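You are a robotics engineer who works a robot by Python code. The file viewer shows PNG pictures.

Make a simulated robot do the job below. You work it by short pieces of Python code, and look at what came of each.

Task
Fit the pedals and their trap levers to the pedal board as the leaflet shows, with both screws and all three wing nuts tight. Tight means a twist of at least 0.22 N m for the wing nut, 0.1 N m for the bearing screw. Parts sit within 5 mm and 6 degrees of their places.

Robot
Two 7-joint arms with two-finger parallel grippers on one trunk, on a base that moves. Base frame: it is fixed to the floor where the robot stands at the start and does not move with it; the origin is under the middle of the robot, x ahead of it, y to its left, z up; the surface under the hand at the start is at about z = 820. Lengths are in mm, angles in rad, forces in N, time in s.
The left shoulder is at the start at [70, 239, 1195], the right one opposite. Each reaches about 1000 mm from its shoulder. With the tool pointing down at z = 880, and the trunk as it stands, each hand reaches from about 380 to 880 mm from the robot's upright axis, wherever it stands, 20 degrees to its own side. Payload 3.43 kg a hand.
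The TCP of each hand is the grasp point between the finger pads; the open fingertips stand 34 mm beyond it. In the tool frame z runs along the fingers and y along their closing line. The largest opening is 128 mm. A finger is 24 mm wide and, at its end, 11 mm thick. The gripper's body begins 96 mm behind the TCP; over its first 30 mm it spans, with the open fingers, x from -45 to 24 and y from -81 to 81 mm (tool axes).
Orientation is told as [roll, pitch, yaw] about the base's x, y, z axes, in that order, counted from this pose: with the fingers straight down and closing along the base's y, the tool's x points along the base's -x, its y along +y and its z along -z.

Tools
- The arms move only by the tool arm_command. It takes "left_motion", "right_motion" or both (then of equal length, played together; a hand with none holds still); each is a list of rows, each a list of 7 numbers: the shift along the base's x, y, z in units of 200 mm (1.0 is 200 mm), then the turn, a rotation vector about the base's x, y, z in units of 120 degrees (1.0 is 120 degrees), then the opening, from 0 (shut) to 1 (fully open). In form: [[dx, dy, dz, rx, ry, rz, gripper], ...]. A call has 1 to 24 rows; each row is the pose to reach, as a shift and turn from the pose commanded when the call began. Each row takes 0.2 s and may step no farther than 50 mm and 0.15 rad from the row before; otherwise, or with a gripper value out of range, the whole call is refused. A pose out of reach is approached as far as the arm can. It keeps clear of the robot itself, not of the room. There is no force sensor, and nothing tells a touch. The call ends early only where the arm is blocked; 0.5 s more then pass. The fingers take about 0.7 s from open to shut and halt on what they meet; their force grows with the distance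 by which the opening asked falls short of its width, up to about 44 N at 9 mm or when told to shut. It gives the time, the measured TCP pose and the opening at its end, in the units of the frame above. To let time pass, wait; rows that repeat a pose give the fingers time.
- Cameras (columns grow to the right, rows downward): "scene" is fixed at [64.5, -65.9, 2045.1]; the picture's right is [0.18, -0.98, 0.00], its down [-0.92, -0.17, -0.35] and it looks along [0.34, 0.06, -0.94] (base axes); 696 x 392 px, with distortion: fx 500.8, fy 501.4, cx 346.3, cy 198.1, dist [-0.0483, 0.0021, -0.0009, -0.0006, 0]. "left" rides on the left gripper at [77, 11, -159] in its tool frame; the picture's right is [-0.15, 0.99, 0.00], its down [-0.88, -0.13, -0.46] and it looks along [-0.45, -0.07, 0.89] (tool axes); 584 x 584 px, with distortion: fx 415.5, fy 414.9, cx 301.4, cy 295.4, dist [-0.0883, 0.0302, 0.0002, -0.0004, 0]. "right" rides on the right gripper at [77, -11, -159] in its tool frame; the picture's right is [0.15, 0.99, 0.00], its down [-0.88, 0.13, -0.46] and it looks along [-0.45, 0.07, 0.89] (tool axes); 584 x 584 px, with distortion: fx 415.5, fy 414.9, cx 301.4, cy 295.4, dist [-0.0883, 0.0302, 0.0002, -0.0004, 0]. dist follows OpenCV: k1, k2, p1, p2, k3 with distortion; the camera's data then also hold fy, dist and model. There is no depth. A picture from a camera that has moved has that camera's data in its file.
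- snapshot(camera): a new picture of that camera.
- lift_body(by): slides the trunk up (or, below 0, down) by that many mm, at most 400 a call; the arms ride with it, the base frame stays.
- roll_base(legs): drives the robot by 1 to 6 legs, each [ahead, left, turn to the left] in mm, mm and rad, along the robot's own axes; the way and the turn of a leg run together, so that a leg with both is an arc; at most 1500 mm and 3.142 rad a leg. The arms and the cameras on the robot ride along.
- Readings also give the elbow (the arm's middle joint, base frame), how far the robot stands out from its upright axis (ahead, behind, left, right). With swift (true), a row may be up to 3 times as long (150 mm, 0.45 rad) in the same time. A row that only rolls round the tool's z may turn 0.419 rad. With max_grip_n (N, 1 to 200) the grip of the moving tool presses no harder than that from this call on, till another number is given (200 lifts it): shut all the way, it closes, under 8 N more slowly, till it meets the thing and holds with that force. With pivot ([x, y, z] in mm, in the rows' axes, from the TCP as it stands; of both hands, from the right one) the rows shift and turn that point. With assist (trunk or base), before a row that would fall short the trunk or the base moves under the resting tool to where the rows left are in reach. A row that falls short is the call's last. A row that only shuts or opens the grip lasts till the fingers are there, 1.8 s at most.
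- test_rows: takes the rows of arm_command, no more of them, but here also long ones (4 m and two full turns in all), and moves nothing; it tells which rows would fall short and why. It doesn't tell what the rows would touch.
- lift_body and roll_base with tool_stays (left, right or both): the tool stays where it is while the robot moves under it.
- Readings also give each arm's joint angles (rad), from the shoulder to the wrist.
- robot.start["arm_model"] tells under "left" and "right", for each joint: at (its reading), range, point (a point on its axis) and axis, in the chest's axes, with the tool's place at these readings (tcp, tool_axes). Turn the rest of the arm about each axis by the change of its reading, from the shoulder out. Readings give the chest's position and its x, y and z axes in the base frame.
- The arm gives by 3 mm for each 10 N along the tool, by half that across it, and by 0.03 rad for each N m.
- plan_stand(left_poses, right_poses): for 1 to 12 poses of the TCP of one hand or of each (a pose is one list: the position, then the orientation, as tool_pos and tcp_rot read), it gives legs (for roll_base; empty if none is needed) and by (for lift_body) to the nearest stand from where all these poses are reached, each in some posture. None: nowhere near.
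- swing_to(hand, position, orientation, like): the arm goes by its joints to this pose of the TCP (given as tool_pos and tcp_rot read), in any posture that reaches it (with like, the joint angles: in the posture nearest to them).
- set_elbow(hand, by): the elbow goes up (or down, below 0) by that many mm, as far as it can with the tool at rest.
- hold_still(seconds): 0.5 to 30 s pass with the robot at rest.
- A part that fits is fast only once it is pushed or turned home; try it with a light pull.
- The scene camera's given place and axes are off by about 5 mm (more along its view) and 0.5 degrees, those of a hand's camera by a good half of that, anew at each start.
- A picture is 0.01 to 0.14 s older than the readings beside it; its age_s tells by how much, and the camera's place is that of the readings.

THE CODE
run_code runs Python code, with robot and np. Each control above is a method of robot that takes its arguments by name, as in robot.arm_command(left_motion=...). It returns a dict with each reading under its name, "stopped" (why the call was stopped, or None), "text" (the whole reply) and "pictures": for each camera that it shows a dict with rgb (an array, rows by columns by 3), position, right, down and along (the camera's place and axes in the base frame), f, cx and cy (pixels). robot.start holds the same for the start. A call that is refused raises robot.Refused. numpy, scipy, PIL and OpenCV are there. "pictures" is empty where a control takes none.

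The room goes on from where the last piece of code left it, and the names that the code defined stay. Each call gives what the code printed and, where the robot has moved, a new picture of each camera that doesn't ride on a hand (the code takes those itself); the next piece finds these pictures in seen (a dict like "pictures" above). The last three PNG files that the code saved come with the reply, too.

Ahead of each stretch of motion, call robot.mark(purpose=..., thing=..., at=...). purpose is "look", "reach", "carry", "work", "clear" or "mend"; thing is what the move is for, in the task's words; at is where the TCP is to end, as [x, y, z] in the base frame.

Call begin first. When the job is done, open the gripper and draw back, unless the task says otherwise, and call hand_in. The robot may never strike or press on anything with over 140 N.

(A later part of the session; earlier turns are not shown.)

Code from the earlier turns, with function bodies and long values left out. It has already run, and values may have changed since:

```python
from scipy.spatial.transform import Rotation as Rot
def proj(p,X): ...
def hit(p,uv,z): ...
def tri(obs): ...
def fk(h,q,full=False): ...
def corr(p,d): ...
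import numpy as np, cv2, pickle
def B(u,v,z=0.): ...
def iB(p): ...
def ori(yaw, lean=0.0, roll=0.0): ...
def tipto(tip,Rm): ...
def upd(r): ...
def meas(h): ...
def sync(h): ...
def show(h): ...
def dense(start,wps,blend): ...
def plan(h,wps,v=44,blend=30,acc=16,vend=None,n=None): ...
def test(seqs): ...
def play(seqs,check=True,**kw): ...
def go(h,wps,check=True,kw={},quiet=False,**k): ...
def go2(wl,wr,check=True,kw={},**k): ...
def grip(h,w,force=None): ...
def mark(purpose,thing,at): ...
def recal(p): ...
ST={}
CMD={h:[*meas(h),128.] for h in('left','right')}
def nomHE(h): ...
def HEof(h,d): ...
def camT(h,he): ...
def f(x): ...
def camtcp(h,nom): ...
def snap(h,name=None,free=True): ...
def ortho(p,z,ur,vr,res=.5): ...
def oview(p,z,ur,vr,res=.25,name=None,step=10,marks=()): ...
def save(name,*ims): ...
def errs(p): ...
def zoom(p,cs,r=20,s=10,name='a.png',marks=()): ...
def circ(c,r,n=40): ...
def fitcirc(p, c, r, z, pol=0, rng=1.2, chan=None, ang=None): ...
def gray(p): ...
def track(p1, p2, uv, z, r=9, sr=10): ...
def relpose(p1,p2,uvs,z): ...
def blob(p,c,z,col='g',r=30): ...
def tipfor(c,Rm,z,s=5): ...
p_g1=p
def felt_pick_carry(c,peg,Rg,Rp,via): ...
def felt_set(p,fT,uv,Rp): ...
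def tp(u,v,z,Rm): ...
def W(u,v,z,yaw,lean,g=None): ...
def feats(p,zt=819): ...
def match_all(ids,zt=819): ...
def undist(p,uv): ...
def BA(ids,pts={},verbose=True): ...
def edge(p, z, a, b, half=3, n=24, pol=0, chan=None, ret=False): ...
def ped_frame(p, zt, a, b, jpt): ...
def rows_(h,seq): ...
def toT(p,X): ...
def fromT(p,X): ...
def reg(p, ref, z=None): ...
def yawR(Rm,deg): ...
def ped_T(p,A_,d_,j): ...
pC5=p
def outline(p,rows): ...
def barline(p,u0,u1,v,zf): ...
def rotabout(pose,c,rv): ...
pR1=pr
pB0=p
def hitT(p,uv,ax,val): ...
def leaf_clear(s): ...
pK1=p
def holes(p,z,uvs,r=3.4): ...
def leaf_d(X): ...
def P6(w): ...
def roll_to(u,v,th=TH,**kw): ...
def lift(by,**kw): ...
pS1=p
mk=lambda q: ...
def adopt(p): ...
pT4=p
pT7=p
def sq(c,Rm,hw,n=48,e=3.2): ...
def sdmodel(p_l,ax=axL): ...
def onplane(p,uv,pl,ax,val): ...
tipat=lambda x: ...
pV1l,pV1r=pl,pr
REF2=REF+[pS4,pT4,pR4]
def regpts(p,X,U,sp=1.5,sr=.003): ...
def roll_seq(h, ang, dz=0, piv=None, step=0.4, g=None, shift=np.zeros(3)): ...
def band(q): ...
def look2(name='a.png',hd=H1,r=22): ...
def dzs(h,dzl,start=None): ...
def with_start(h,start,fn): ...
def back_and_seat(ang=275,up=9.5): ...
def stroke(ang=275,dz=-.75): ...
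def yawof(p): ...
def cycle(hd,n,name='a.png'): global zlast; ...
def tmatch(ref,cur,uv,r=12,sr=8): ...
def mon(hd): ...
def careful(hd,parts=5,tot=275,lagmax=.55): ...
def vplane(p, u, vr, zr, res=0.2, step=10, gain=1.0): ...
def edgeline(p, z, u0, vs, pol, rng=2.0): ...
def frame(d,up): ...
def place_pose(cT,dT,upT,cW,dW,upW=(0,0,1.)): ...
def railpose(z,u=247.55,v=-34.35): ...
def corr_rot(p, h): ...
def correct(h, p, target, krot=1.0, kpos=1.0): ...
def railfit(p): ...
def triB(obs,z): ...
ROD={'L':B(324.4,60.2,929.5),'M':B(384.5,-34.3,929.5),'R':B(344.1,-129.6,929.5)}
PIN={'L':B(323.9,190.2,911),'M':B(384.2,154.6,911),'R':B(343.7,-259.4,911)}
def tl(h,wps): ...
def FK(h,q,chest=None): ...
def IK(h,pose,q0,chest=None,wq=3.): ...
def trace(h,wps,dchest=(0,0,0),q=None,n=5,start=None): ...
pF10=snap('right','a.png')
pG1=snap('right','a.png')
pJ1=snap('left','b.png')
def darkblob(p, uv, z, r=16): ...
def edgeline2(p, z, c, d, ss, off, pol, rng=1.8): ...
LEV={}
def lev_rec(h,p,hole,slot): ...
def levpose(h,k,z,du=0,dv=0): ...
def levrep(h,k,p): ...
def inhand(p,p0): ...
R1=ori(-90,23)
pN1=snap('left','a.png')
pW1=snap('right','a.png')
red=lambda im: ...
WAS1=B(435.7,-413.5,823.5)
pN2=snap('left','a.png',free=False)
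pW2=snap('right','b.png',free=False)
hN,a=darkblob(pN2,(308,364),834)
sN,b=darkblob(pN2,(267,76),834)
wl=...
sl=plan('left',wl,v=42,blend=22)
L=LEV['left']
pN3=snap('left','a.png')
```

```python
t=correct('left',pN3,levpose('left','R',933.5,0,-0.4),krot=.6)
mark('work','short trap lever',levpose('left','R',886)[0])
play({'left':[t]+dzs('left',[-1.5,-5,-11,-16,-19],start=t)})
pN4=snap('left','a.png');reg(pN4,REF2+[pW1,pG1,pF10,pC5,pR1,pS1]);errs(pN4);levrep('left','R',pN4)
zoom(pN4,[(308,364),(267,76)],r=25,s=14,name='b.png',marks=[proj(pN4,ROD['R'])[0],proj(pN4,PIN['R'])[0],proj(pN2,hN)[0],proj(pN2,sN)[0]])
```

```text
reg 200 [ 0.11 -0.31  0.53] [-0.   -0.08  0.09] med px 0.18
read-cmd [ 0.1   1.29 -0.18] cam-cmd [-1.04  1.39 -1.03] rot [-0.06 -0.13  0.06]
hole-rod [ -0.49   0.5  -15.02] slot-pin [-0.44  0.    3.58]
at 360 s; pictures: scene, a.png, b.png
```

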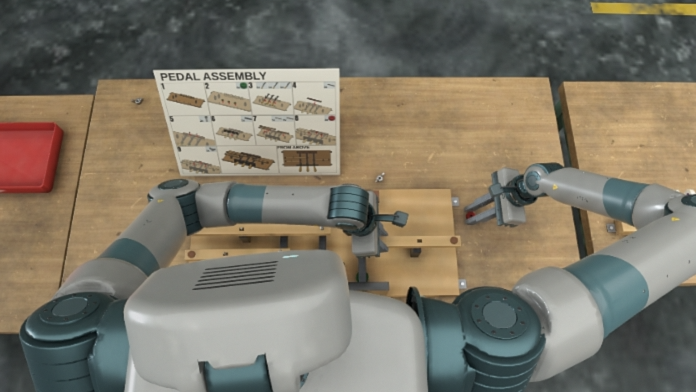

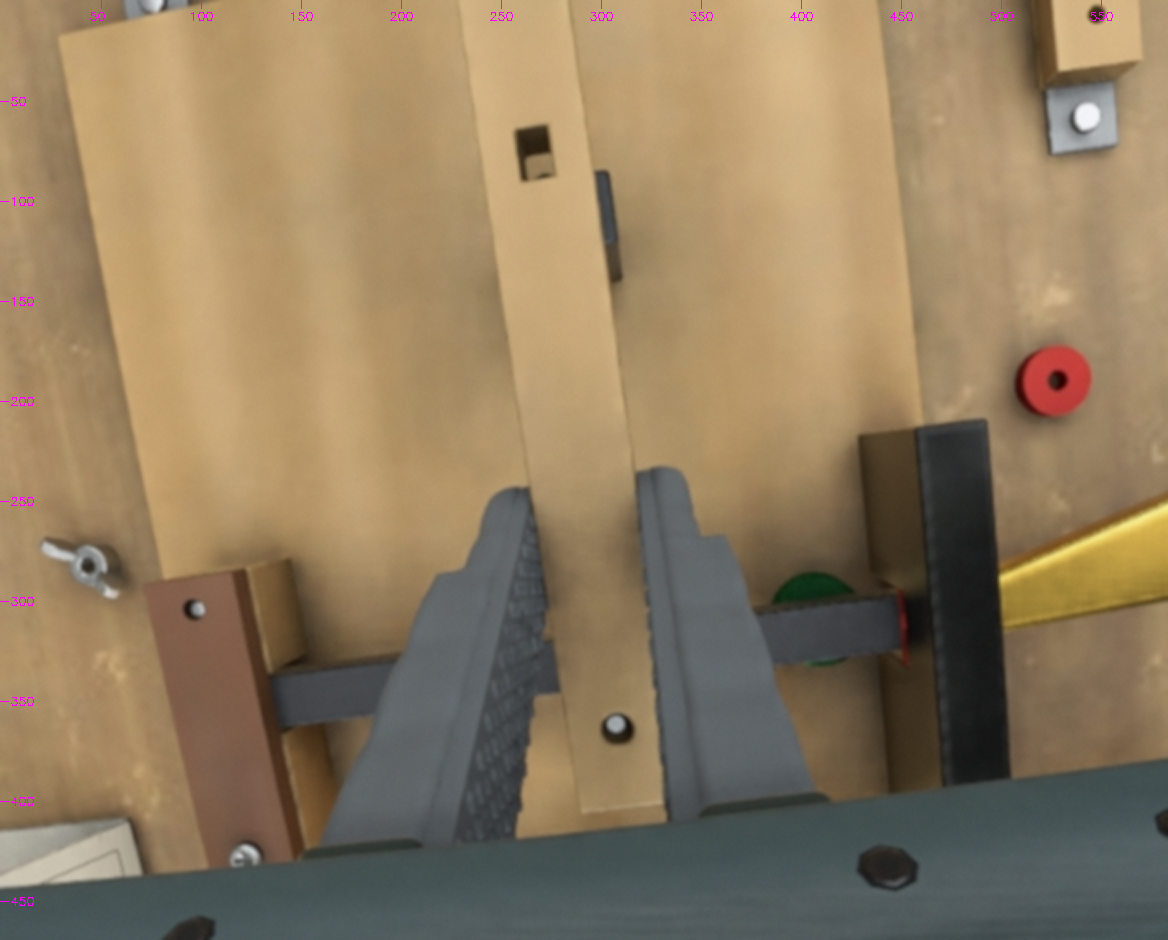

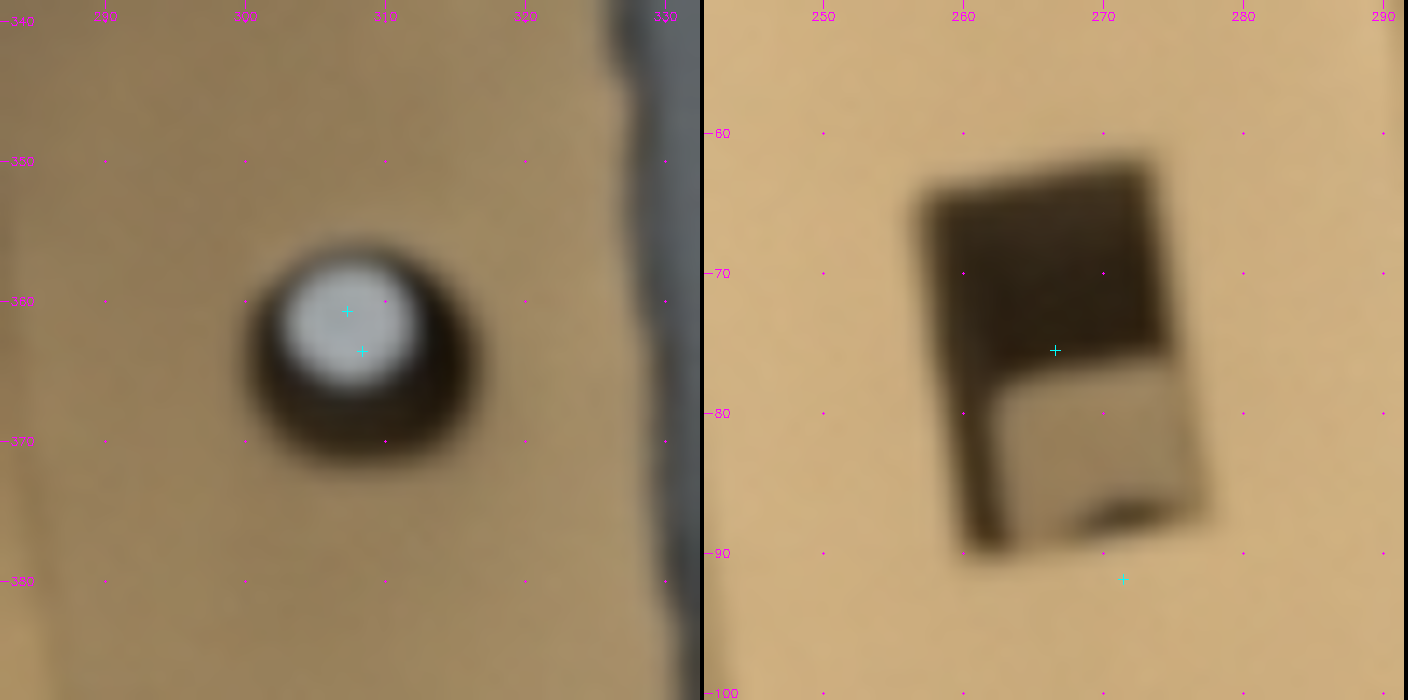

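```python
play({'left':dzs('left',[-3,-9,-17,-24,-29,-30.5])})
pN5=snap('left','a.png',free=False);reg(pN5,REF2+[pW1,pG1,pF10,pC5,pR1,pS1]);errs(pN5);levrep('left','R',pN5)
NUTV=[(p_g1,None),(pN3,None),(pN4,None),(pT4,None),(pT7,None),(pF10,None),(pV1r,None)]
ims=[zoom(q,[proj(q,B(542.6,-181.8,826))[0]],r=34,s=4,name=None)[0] for q,_ in NUTV]
save('b.png',*ims)
ims=[zoom(q,[proj(q,B(778,486,826))[0]],r=34,s=6,name=None)[0] for q in (pK1,pB0,pJ1)]
save('c.png',*ims)
```

```text
reg 108 [0.22 0.7  0.07] [-0.02 -0.06  0.01] med px 0.22
read-cmd [ 0.13 -0.57  2.12] cam-cmd [-1.43 -1.11  2.15] rot [-0.12 -0.18  0.06]
hole-rod [ -0.99   0.63 -43.89] slot-pin [ -0.95   0.13 -25.16]
at 361 s; pictures: scene, a.png, b.png, c.png
```

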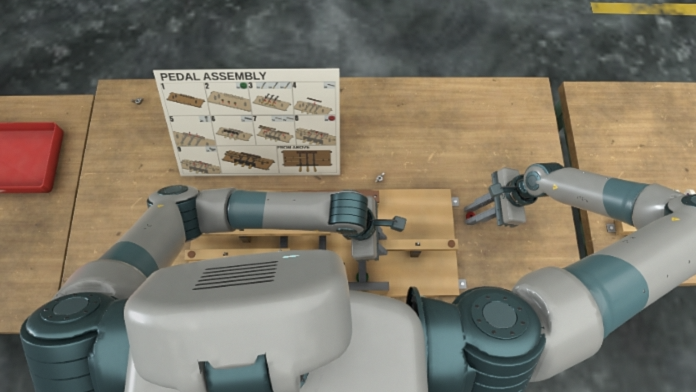

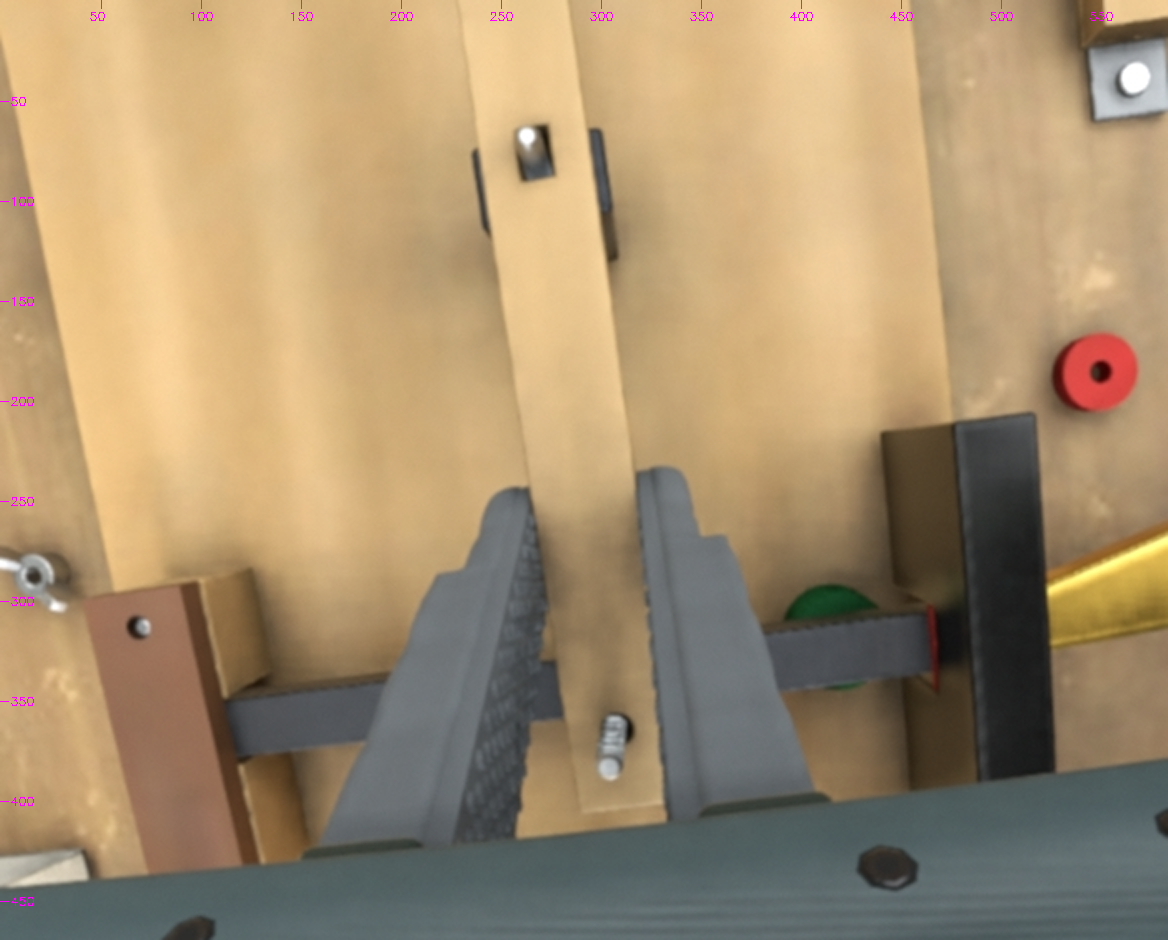

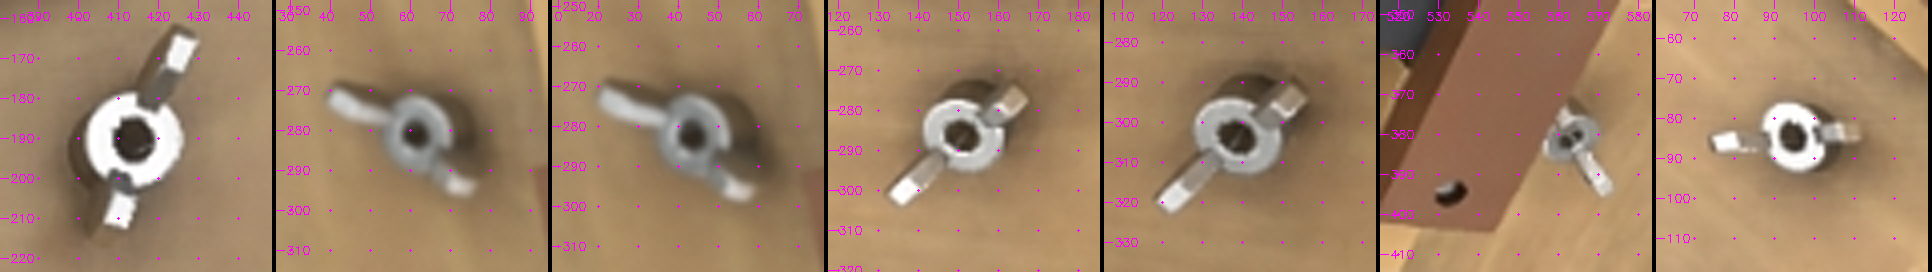

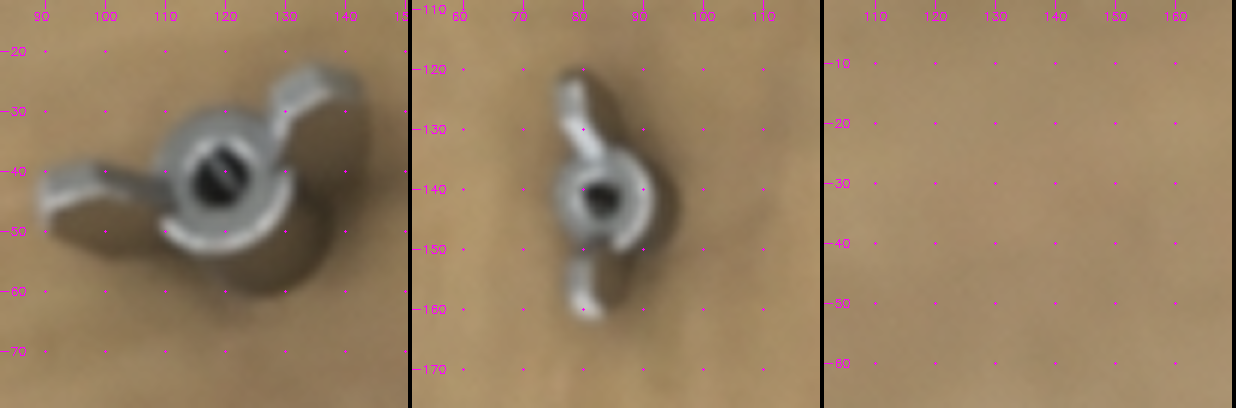

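```python
def T(obs):
    X,e=tri(obs);print(iB(X),e);return X
hub=T([(p_g1,(413.7,190.3)),(pN3,(61.3,281.2)),(pN4,(43.3,282.6)),(pT4,(151.0,286.3)),(pT7,(138.8,303.6)),(pV1r,(94.5,84.6))])
w1=T([(p_g1,(425.6,168.5)),(pN3,(72.3,294.0)),(pN4,(55.0,296.3)),(pT4,(163.5,277.3)),(pT7,(151.5,294.3)),(pV1r,(107.5,83.6))])
w1b=T([(p_g1,(410.3,208.3)),(pN3,(72.3,294.0)),(pN4,(55.0,296.3)),(pT4,(163.5,277.3)),(pT7,(151.5,294.3)),(pV1r,(107.5,83.6))])
w2=T([(p_g1,(425.6,168.5)),(pN3,(43.5,273.0)),(pN4,(24,273.5)),(pT4,(136.3,300)),(pT7,(122.3,318.7)),(pV1r,(77.7,85.8))])
w2b=T([(p_g1,(410.3,208.3)),(pN3,(43.5,273.0)),(pN4,(24,273.5)),(pT4,(136.3,300)),(pT7,(122.3,318.7)),(pV1r,(77.7,85.8))])
save('a.png',*[oview(q,826,(520,565),(-205,-160),res=.1,step=5) for q in (p_g1,pT7,pN3,pN5)])
save('b.png',*[oview(q,z,(755,800),(463,508),res=.1,step=5) for q,z in ((pK1,826),(pK1,835),(pB0,826),(pB0,835))])
```

```text
[ 542.4  -182.37  826.02] [0.05, 0.09, 0.08, 0.14, 0.11, 0.14]
[ 532.33 -171.78  830.02] [0.72, 0.69, 0.81, 0.72, 0.73, 0.73]
[ 545.01 -176.36  808.22] [8.69, 6.74, 7.07, 2.98, 3.06, 7.1]
[ 539.15 -186.09  852.3 ] [6.03, 5.31, 5.65, 2.25, 2.38, 6.38]
[ 551.56 -191.23  832.92] [0.42, 0.18, 0.24, 0.12, 0.25, 0.17]
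at 361 s; pictures: a.png, b.png
```

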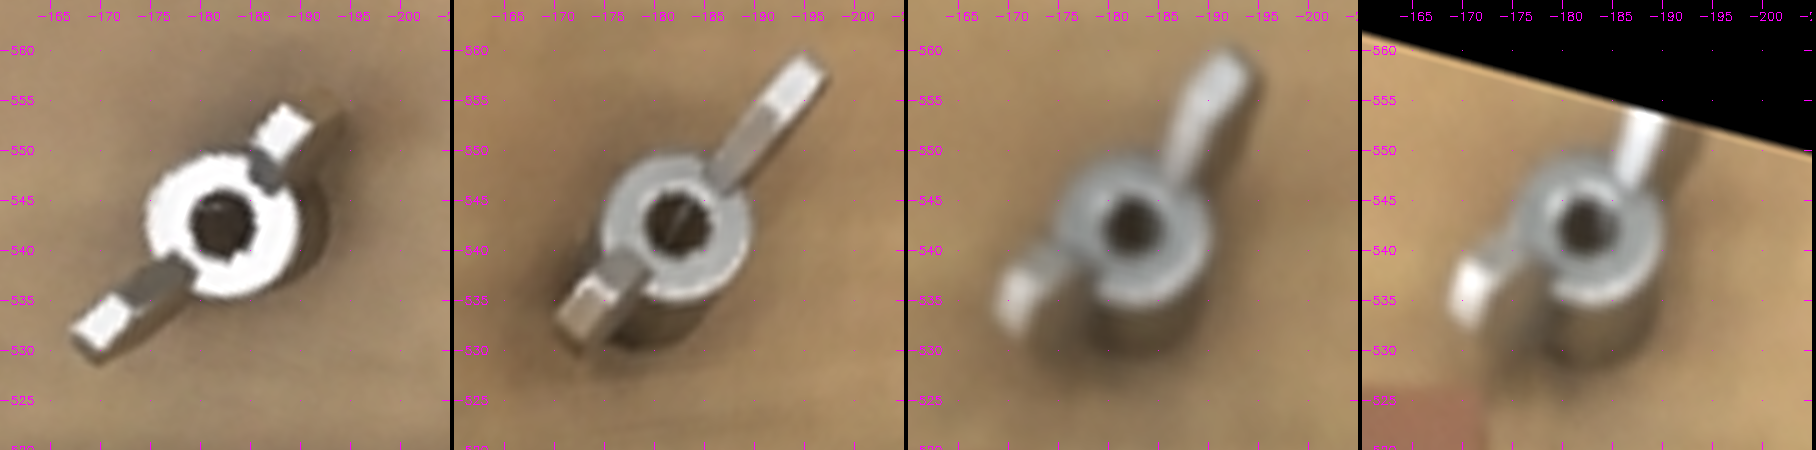

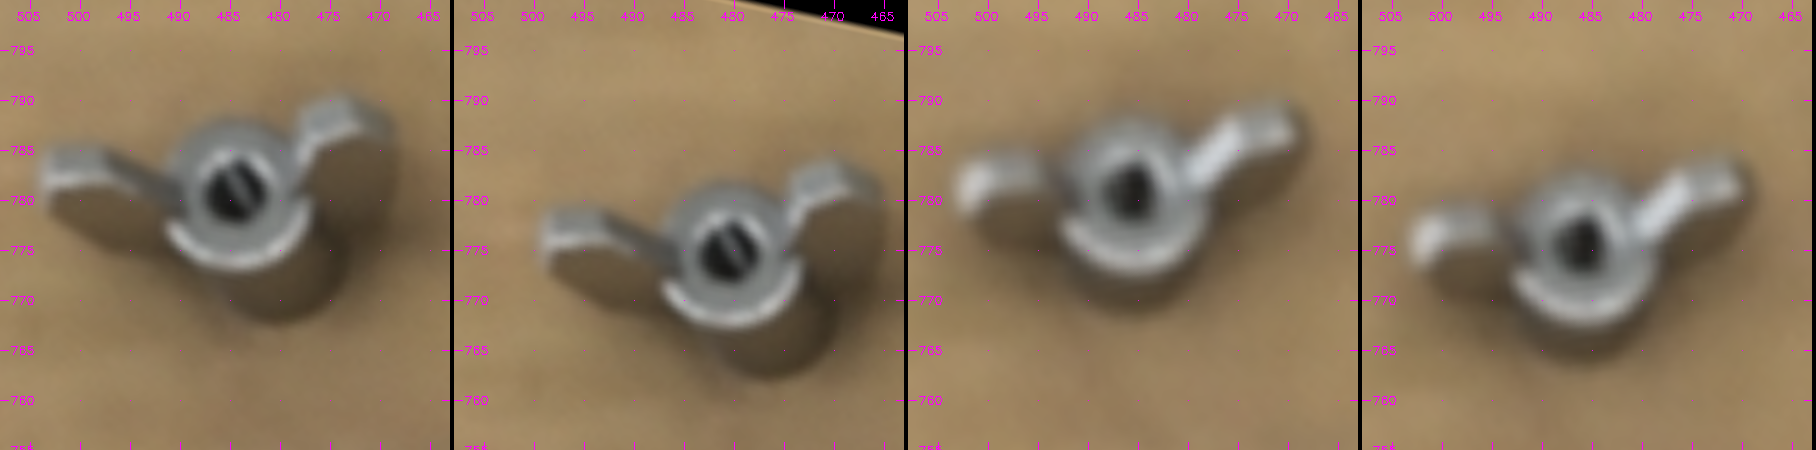

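```python
print(iB(np.array(ST['chest position'])))
for dz in(-100,-150,-190,-230):
    print(dz);trace('left',[W(500,400,1000+dz/2,110,0),W(781,485,900,102,0),W(781,485,817.5,102,0)],(0,0,dz))
    trace('right',[W(600,-250,950,-95,30),W(790,-60,900,-100,40),W(790,40,823,-100,42)],(0,0,dz))
c2=blob(pN5,B(181,-200,823.5),823.5,'r');c2=fitcirc(pN5,c2,3.6,823.5,pol=0,rng=1.5);print(iB(c2[0]),c2[1:])
for yw,ln in((-90,23),(-60,23),(-45,23),(-45,12),(-90,10),(0,23)):
    print(yw,ln,tl('right',[W(300,-260,960,yw,ln,40),W(185,-200,900,yw,ln),W(181,-200,821,yw,ln)]))
```

```text
[  11.66  -12.59 1440.9 ]
-100
   [500. 400. 950.] q [ 0.98  1.19 -1.18  2.   -1.83  1.51 -0.44] err 0.0 elb [ 239.  613. 1249.]
   [781. 485. 900.] q [ 1.3   0.42 -1.21  0.18 -1.85  1.37 -1.62] err 1.3 elb [ 470.  372. 1246.]
   [781. 485. 818.] q [ 1.19  0.4  -1.27  0.17 -1.78  1.22 -1.61] err 19.4 elb [ 458.  367. 1202.]
   [ 600. -250.  950.] q [ 1.43  0.97 -1.8   1.73 -1.28  0.87 -0.91] err 0.0 elb [ 342. -587. 1296.]
   [790. -60. 900.] q [ 1.25  0.35 -1.6   0.87 -1.04  0.89 -1.18] err 0.0 elb [ 469. -369. 1210.]
   [790.  40. 823.] q [ 1.13  0.04 -1.53  0.44 -1.    0.88 -1.39] err 0.0 elb [ 465. -239. 1158.]
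-150
   [500. 400. 925.] q [ 1.01  1.2  -1.15  2.02 -1.79  1.56 -0.44] err 0.0 elb [ 239.  615. 1206.]
   [781. 485. 900.] q [ 1.32  0.54 -1.21  0.46 -1.87  1.48 -1.46] err 0.0 elb [ 451.  420. 1209.]
   [781. 485. 818.] q [ 1.26  0.41 -1.22  0.17 -1.83  1.31 -1.62] err 7.6 elb [ 466.  369. 1178.]
   [ 600. -250.  950.] q [ 1.51  0.99 -1.77  1.77 -1.26  0.95 -0.86] err 0.0 elb [ 336. -594. 1267.]
   [790. -60. 900.] q [ 1.32  0.4  -1.61  0.97 -1.06  0.91 -1.09] err 0.0 elb [ 472. -387. 1190.]
   [790.  40. 823.] q [ 1.2   0.15 -1.58  0.7  -1.05  0.84 -1.19] err 0.0 elb [ 476. -286. 1135.]
-190
   [500. 400. 905.] q [ 1.03  1.2  -1.12  2.04 -1.76  1.6  -0.43] err 0.0 elb [ 240.  616. 1172.]
   [781. 485. 900.] q [ 1.36  0.58 -1.2   0.55 -1.88  1.55 -1.42] err 0.0 elb [ 447.  435. 1186.]
   [781. 485. 818.] q [ 1.31  0.43 -1.2   0.2  -1.87  1.39 -1.6 ] err 0.1 elb [ 469.  376. 1159.]
   [ 600. -250.  950.] q [ 1.56  1.01 -1.75  1.8  -1.23  1.01 -0.83] err 0.0 elb [ 332. -597. 1243.]
   [790. -60. 900.] q [ 1.38  0.42 -1.61  1.03 -1.07  0.93 -1.02] err 0.0 elb [ 473. -398. 1173.]
   [790.  40. 823.] q [ 1.26  0.2  -1.6   0.82 -1.08  0.83 -1.09] err 0.0 elb [ 482. -307. 1119.]
-230
   [500. 400. 885.] q [ 1.06  1.21 -1.1   2.05 -1.73  1.64 -0.43] err 0.0 elb [ 241.  617. 1137.]
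   [781. 485. 900.] q [ 1.41  0.6  -1.19  0.59 -1.88  1.62 -1.4 ] err 0.0 elb [ 446.  442. 1164.]
   [781. 485. 818.] q [ 1.32  0.53 -1.19  0.46 -1.89  1.48 -1.47] err 0.0 elb [ 452.  419. 1127.]
   [ 600. -250.  950.] q [ 1.62  1.02 -1.72  1.81 -1.2   1.08 -0.81] err 0.0 elb [ 330. -599. 1219.]
   [790. -60. 900.] q [ 1.43  0.44 -1.6   1.08 -1.07  0.96 -0.97] err 0.0 elb [ 474. -405. 1155.]
   [790.  40. 823.] q [ 1.32  0.24 -1.61  0.91 -1.09  0.84 -1.  ] err 0.0 elb [ 487. -322. 1103.]
[ 181.79 -197.94  823.5 ] (np.float64(3.351098849560839), 0.10691113963618783)
-90 23 every row is in reach
-60 23 every row is in reach
-45 23 every row is in reach
-45 12 every row is in reach
-90 10 right hand would fall short: row 2 (row 2: joint 4 at its end (1 is at the shoulder); short by 129.0 mm and 0.0 rad; another posture of the arm reaches the last pose; with assist the robot looks for a place from which the rows are in reach)
0 23 right hand would fall short: row 2, 3 (row 2: the arm would meet the other arm; short by 82.0 mm and 0.0 rad; the last pose is in reach with the trunk moved by -100.0 mm; with assist the robot looks for a place from which the rows are in reach)
at 361 s; pictures: scene
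```

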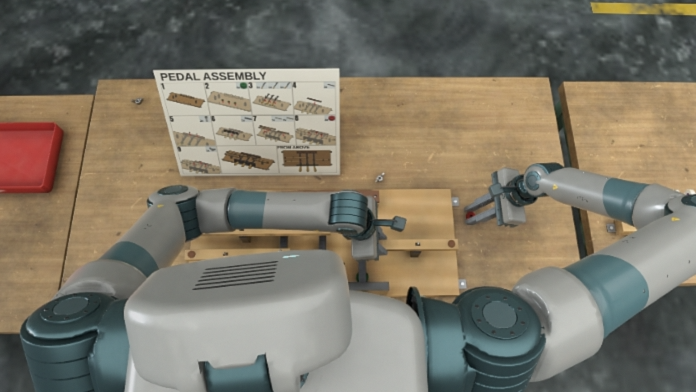

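```python
WH={}
def was_rec(p,c0,h='right'):
    c=blob(p,c0,823.5,'r');a=fitcirc(p,c,3.6,823.5,pol=0,rng=1.2);print('washer',iB(a[0]),np.round(a[1:],2))
    WH['c']=toT(p,a[0]-[0,0,7.5]);WH['up']=np.array([0,0,1.])@p['tR'];WH['uv']=proj(p,a[0])[0];WH['p']=p;WH['top']=a[0];print(WH['c'],WH['uv'])
def upright(Rm,upT):
    u=Rm@upT;ax=np.cross(u,[0,0,1.]);return Rot.from_rotvec(ax/np.linalg.norm(ax)*np.arcsin(np.linalg.norm(ax))).as_matrix()@Rm
def waspose(k,z,Rm,du=0,dv=0):
    Rm=upright(Rm,WH['up']);return [np.r_[ROD[k][:2],z]+B(du,dv,0)-Rm@WH['c'],Rm,None]
was_rec(pW2,WAS1)
mark('clear','short trap lever',W(344,-175,960,90,18)[0])
play({'left':[[CMD['left'][0]+[0,0,1.5],CMD['left'][1],40]]})
adopt(pW2)
wl=[W(344,-174,965,90,18,42),W(390,50,1010,92,18),W(560,430,1110,100,22),W(740,472,1130,102,25)]
wr=[[CMD['right'][0]+[0,0,70],R1,None],waspose('R',965,R1,30,-140),waspose('R',958,R1),waspose('R',934.5,R1)]
sl=plan('left',wl,v=46,blend=25);sr=plan('right',wr,v=36,blend=20);print(len(sl),len(sr))
sr=[list(CMD['right'])]*(len(sl)-len(sr)-2)+sr+[sr[-1]]*2
print(test({'left':sl,'right':sr}),leaf_clear(sl))
print(np.array([np.r_[iB(x[0]+34*x[1][:,2]),iB(y[0]+34*y[1][:,2])] for x,y in zip(sl,sr)]).round(0))
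```

```text
washer [ 436.43 -413.5   823.5 ] [3.69 0.08]
[-9.64  0.26 38.52] [296.95 271.99]
22 13
every row is in reach 121.96464932926949
[[ 343. -176.  908.  436. -406.  824.]
 [ 344. -175.  940.  436. -406.  824.]
 [ 350. -147.  970.  436. -406.  824.]
 [ 359. -103.  979.  436. -406.  824.]
 [ 368.  -58.  988.  436. -406.  824.]
 [ 377.  -14.  997.  436. -406.  824.]
 [ 386.   30. 1006.  436. -406.  824.]
 [ 400.   72. 1016.  436. -406.  840.]
 [ 418.  113. 1027.  436. -406.  871.]
 [ 436.  153. 1037.  430. -393.  901.]
 [ 454.  194. 1048.  418. -364.  917.]
 [ 473.  235. 1059.  406. -336.  933.]
 [ 491.  275. 1069.  393. -307.  949.]
 [ 509.  316. 1080.  381. -278.  964.]
 [ 527.  357. 1091.  370. -246.  972.]
 [ 545.  397. 1101.  363. -211.  970.]
 [ 572.  431. 1111.  355. -177.  969.]
 [ 616.  443. 1116.  348. -143.  967.]
 [ 661.  454. 1121.  344. -123.  953.]
 [ 703.  463. 1126.  344. -123.  942.]
 [ 729.  469. 1129.  344. -123.  942.]
 [ 740.  472. 1130.  344. -123.  942.]]
at 362 s; pictures: scene
```

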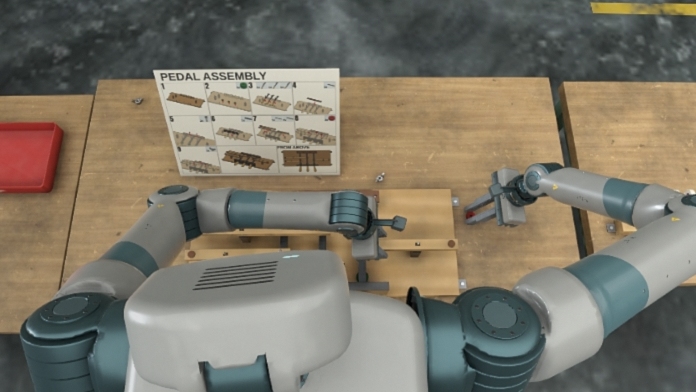

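```python
mark('carry','red washer',waspose('R',904,R1)[0])
play({'left':sl,'right':sr})
def wascheck(k,name='b.png',refs=()):
    p=snap('right','a.png');reg(p,REF2+list(refs));errs(p);print('hole-rod',iB(fromT(p,WH['c'])-ROD[k]))
    zoom(p,[WH['uv']],r=30,s=14,name=name,marks=[proj(p,ROD[k])[0],WH['uv'],proj(p,fromT(p,WH['c']))[0]]);return p
pW3=wascheck('R',refs=[pN3,pN4,pF10,pW1])
pO1=snap('left','c.png')
```

```text
reg 278 [ 0.14 -0.29 -0.83] [-0.06 -0.07  0.06] med px 0.17
read-cmd [ 0.05 -1.6  -2.01] cam-cmd [-0.99 -1.86 -4.11] rot [ 0.15 -0.05  0.09]
hole-rod [-0.15 -1.34  2.15]
at 368 s; pictures: scene, a.png, b.png, c.png
```

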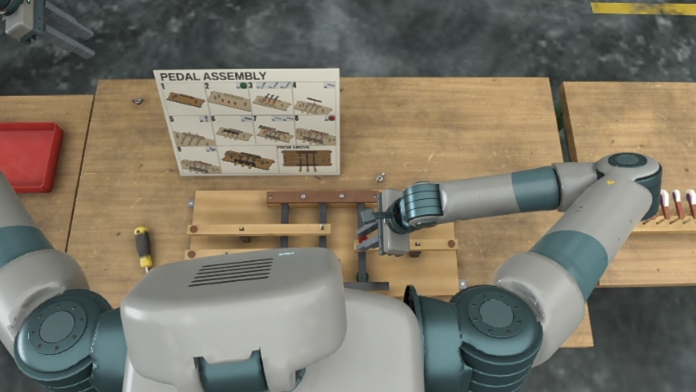

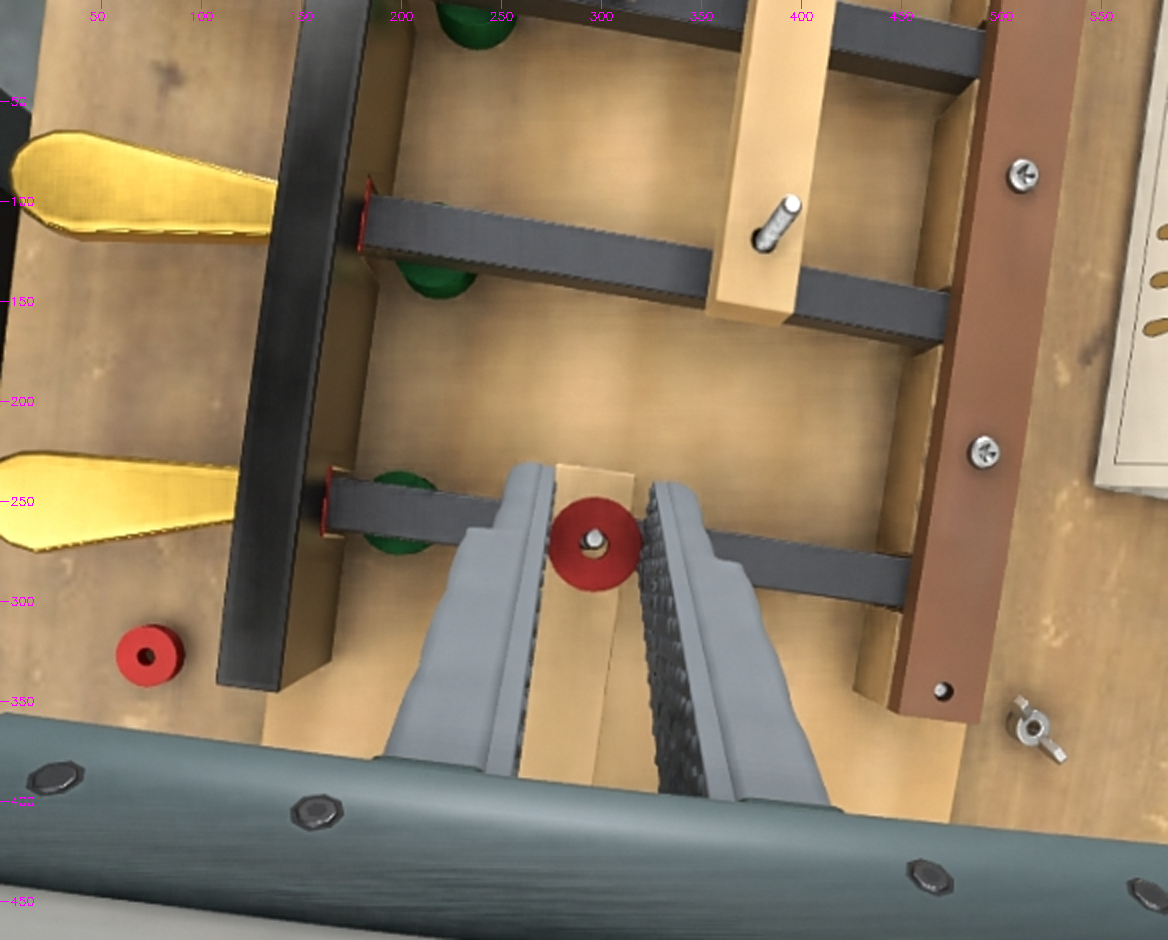

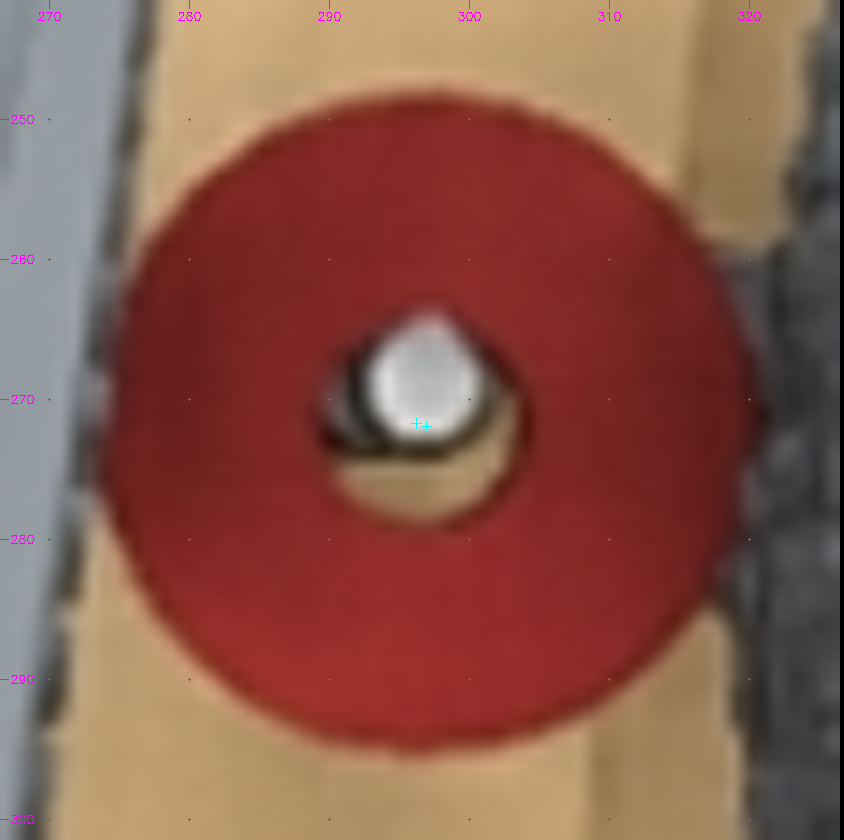

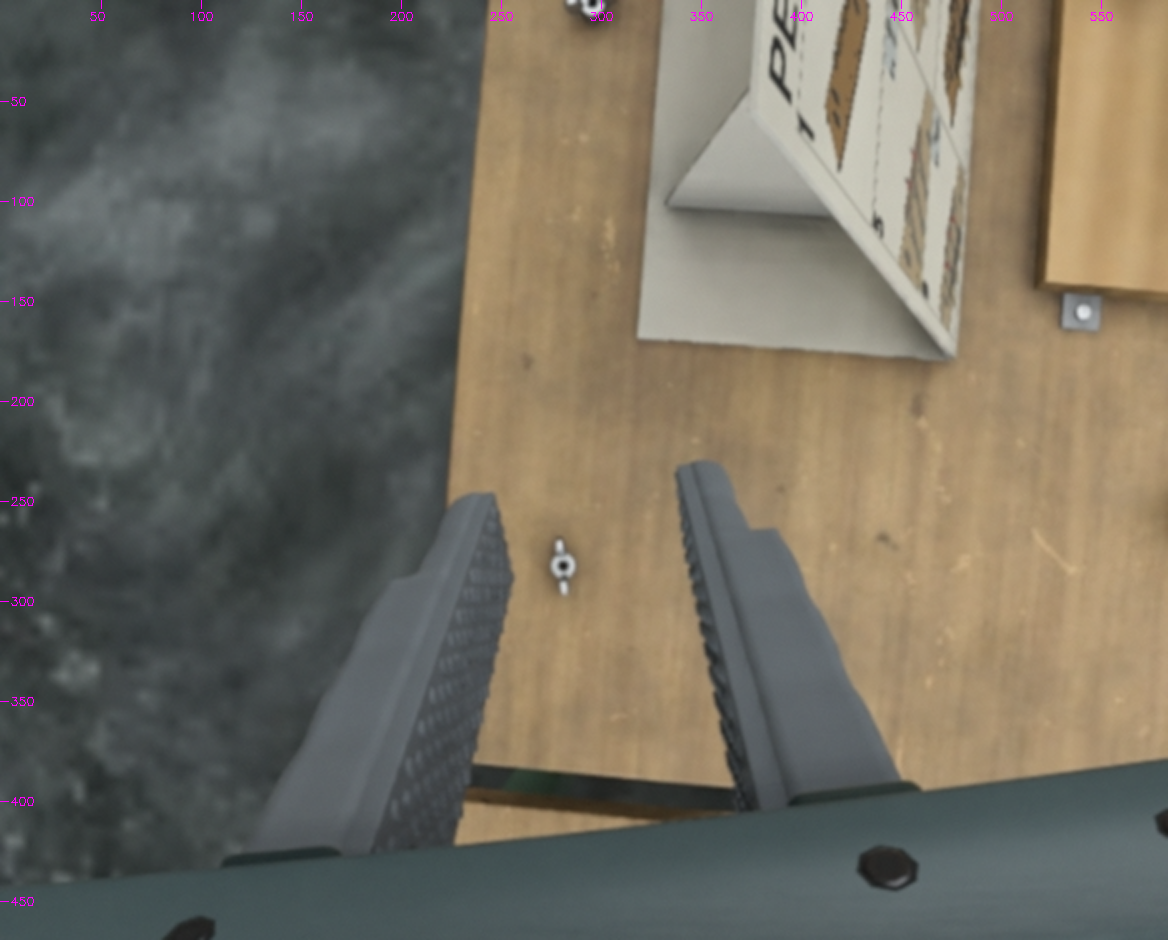

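```python
reg(pO1,REF2+[pJ1,pK1,pB0]);print('nut3',iB(hit(pO1,(295,1),826)),'nut2',iB(hit(pO1,(281,282),826)))
def wasdown(k,p,Rm,d=(0,0)):
    t=correct('right',p,waspose(k,931.5,Rm,*d),krot=0)
    mark('work','red washer',waspose(k,904,Rm)[0])
    play({'right':[t]+dzs('right',[-1.5,-5,-9],start=t)})
    return wascheck(k,refs=[p])
pW4=wasdown('R',pW3,R1,(0,0.1))
```

```text
reg 64 [ 0.16  0.91 -1.18] [ 0.02 -0.03  0.03] med px 0.33
nut3 [791.57 137.35 826.  ] nut2 [781.49 484.48 826.  ]
reg 252 [0.21 0.11 0.3 ] [-0.03 -0.05  0.03] med px 0.18
read-cmd [ 0.27 -0.48 -0.64] cam-cmd [-0.71  0.25 -2.34] rot [ 0.19 -0.03  0.11]
hole-rod [-0.07  0.56 -6.85]
at 369 s; pictures: scene, a.png, b.png
```

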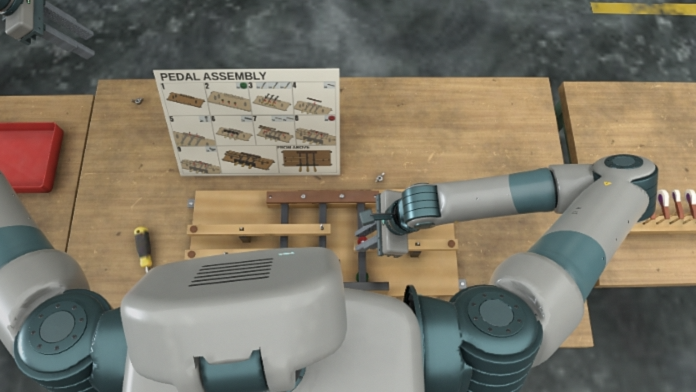

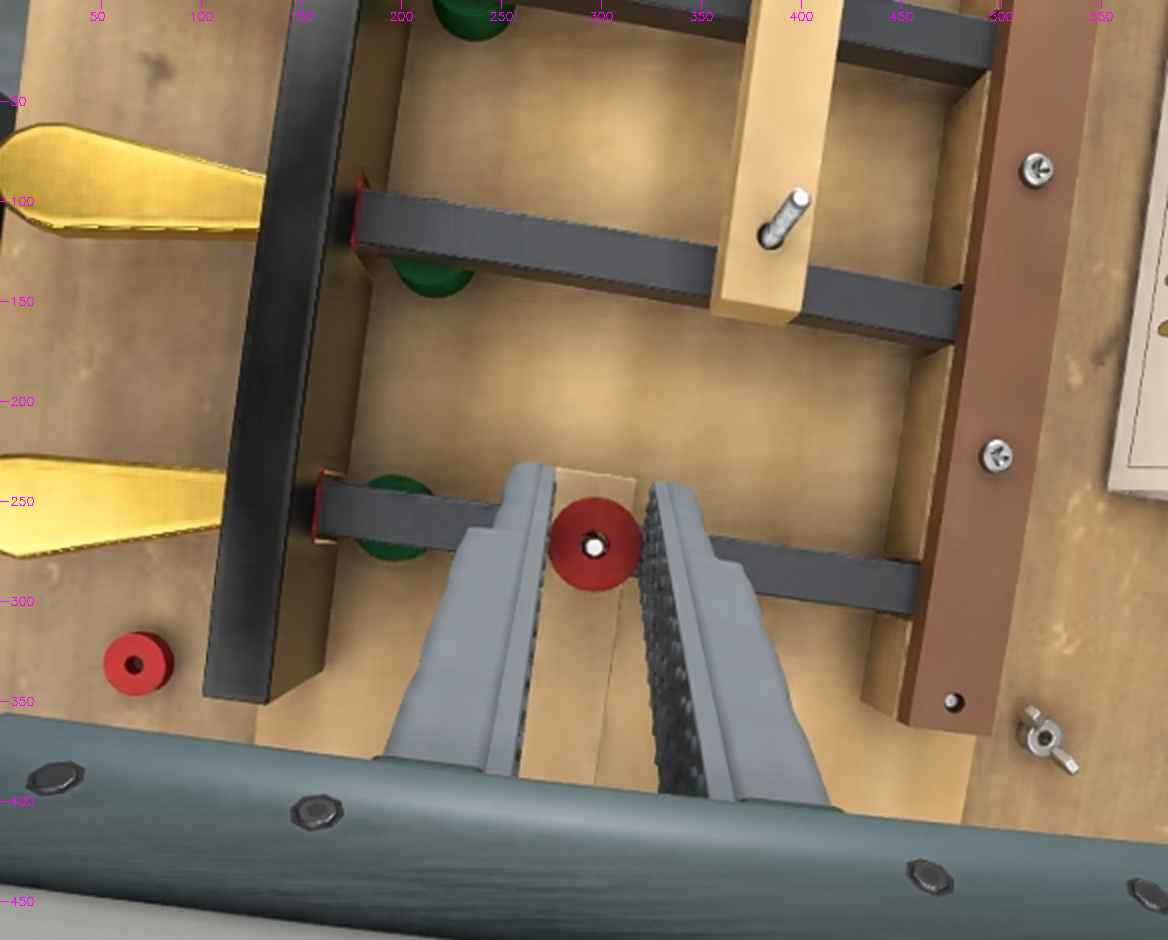

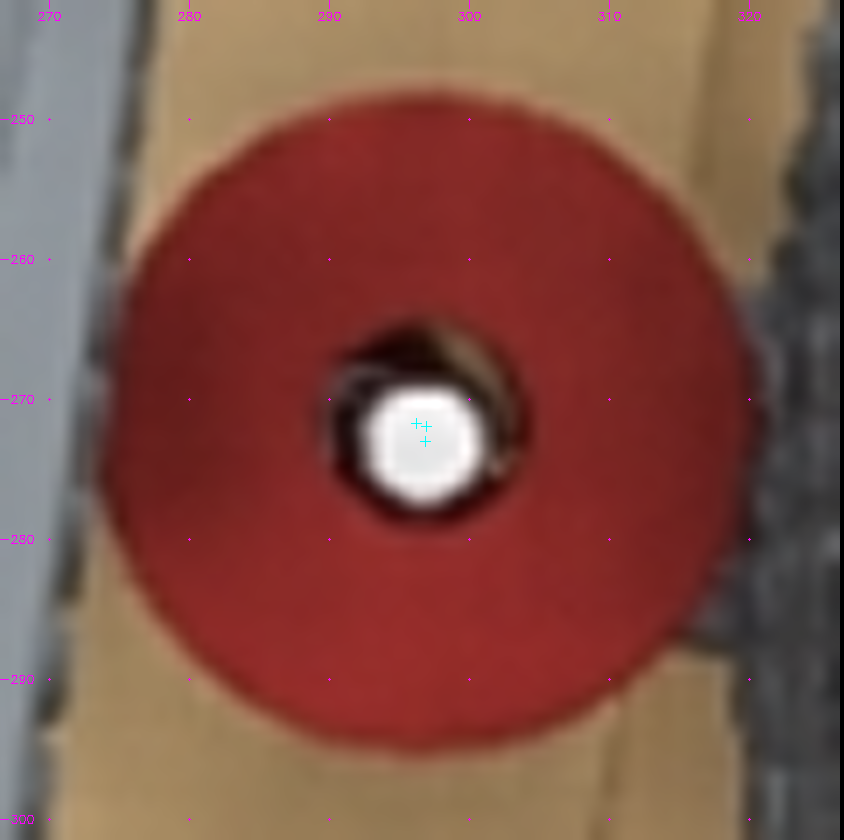

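```python
play({'right':dzs('right',[-5,-12,-17.5,-19.5],start=[CMD['right'][0]+B(0,-.3,0),CMD['right'][1],CMD['right'][2]])})
pW5=snap('right',free=False);reg(pW5,REF2+[pW3,pW4]);errs(pW5);print('hole-rod',iB(fromT(pW5,WH['c'])-ROD['R']))
zoom(pW5,[WH['uv']],r=50,s=8,name='b.png',marks=[proj(pW5,ROD['R'])[0],WH['uv']])
c2=fitcirc(pW4,blob(pW4,B(181,-200,823.5),823.5,'r'),3.6,823.5,pol=0,rng=1.5);print(iB(c2[0]),c2[1:]);WAS2=c2[0]
print('toe',iB(hit(pW4,(15,278),858)),iB(hit(pW4,(50,275),858)))
wr=[W(344,-125,942,-90,23,36),W(270,-180,935,-90,23,38),W(190,-195,905,-90,23,38),[tipfor(WAS2,R1,844,7),R1,38]]
sr=plan('right',wr,blend=15,v=36);print(test({'right':sr}));print(np.array([iB(y[0]+34*y[1][:,2]) for y in sr]).round(0))
```

```text
reg 177 [ 0.28 -0.27  0.43] [-0.06 -0.05  0.06] med px 0.19
read-cmd [1.03 1.   1.55] cam-cmd [-0.15  0.8   0.66] rot [ 0.14 -0.04  0.13]
hole-rod [  0.45   0.74 -25.11]
[ 181.9  -198.33  823.5 ] (np.float64(3.5953622971710595), 0.020963903166890292)
toe [ 159.96 -158.66  858.  ] [ 183.51 -153.53  858.  ]
every row is in reach
[[ 344. -124.  926.]
 [ 326. -138.  940.]
 [ 298. -159.  938.]
 [ 269. -179.  934.]
 [ 236. -186.  922.]
 [ 203. -192.  910.]
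 [ 187. -194.  881.]
 [ 183. -192.  855.]
 [ 182. -191.  844.]]
at 370 s; pictures: scene, b.png
```

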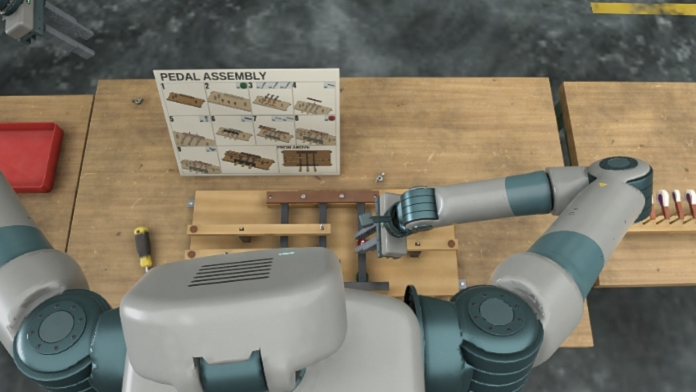

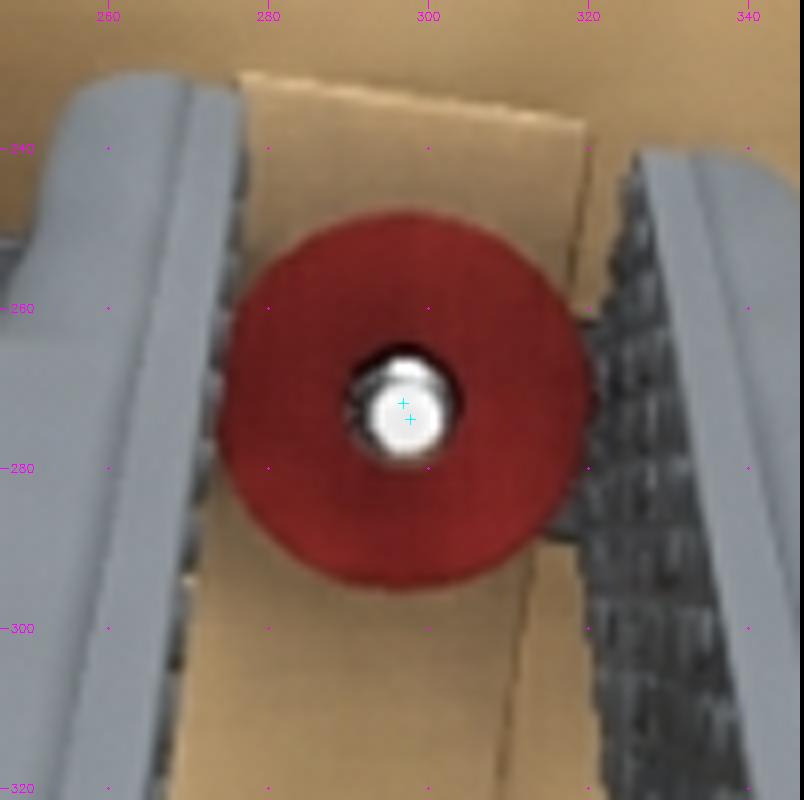

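```python
mark('clear','red washer',W(344,-125,948,-90,23)[0])
play({'right':[[CMD['right'][0]+[0,0,1],CMD['right'][1],35]]})
mark('reach','red washer',tipfor(WAS2,R1,821,7))
wr=[W(344,-125,950,-90,23,36),W(270,-180,936,-90,23,38),W(188,-196,912,-90,23,38),[tipfor(WAS2,R1,842,7),R1,38]]
go('right',wr,blend=12,v=36)
pW6=snap('right','a.png');reg(pW6,REF2+[pW3,pW4,pN4,pS1]);errs(pW6)
c2=fitcirc(pW6,blob(pW6,WAS2,823.5,'r'),3.6,823.5,pol=0,rng=1.5);print(iB(c2[0]),c2[1:],iB(fromT(pW6,[0,0,34])))
```

```text
Traceback (most recent call last):
  File "code152", line 5, in <module>
    go('right',wr,blend=12,v=36)
    ~~^^^^^^^^^^^^^^^^^^^^^^^^^^
RuntimeError: right hand would fall short: row 6, 7 (row 6: joint 4 at its end (1 is at the shoulder); short by 12.0 mm and 0.0 rad; another posture of the arm reaches the last pose; with assist the robot looks for a place from which the rows are in reach)
at 371 s; pictures: scene
```

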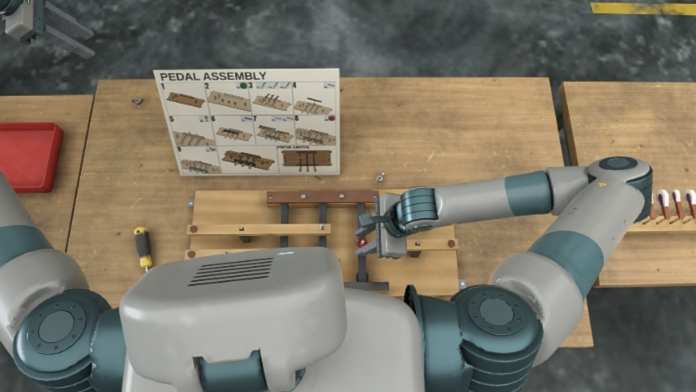

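```python
wr=[W(344,-125,950,-90,23,36),W(285,-210,930,-90,23,38),W(200,-220,878,-90,23,38),[tipfor(WAS2,R1,842,7),R1,38]]
sr=plan('right',wr,blend=14,v=36);print(np.array([iB(y[0]+34*y[1][:,2]) for y in sr]).round(0))
play({'right':sr})
pW6=snap('right','a.png');reg(pW6,REF2+[pW3,pW4,pN4,pS1]);errs(pW6)
c2=fitcirc(pW6,blob(pW6,WAS2,823.5,'r'),3.6,823.5,pol=0,rng=1.5);print(iB(c2[0]),c2[1:],iB(fromT(pW6,[0,0,34])))
```

```text
[[ 344. -123.  927.]
 [ 337. -135.  948.]
 [ 318. -163.  941.]
 [ 299. -190.  935.]
 [ 276. -211.  924.]
 [ 247. -214.  907.]
 [ 219. -218.  889.]
 [ 195. -212.  868.]
 [ 186. -197.  850.]
 [ 182. -191.  842.]]
reg 131 [-0.27  0.76  0.04] [0.07 0.01 0.02] med px 0.25
read-cmd [0.92 1.96 0.5 ] cam-cmd [-0.78  1.19 -0.64] rot [ 0.19 -0.11  0.03]
[ 182.16 -198.29  823.5 ] (np.float64(3.6441138012313115), 0.01217931095345914) [ 181.72 -189.41  842.04]
at 373 s; pictures: scene, a.png
```

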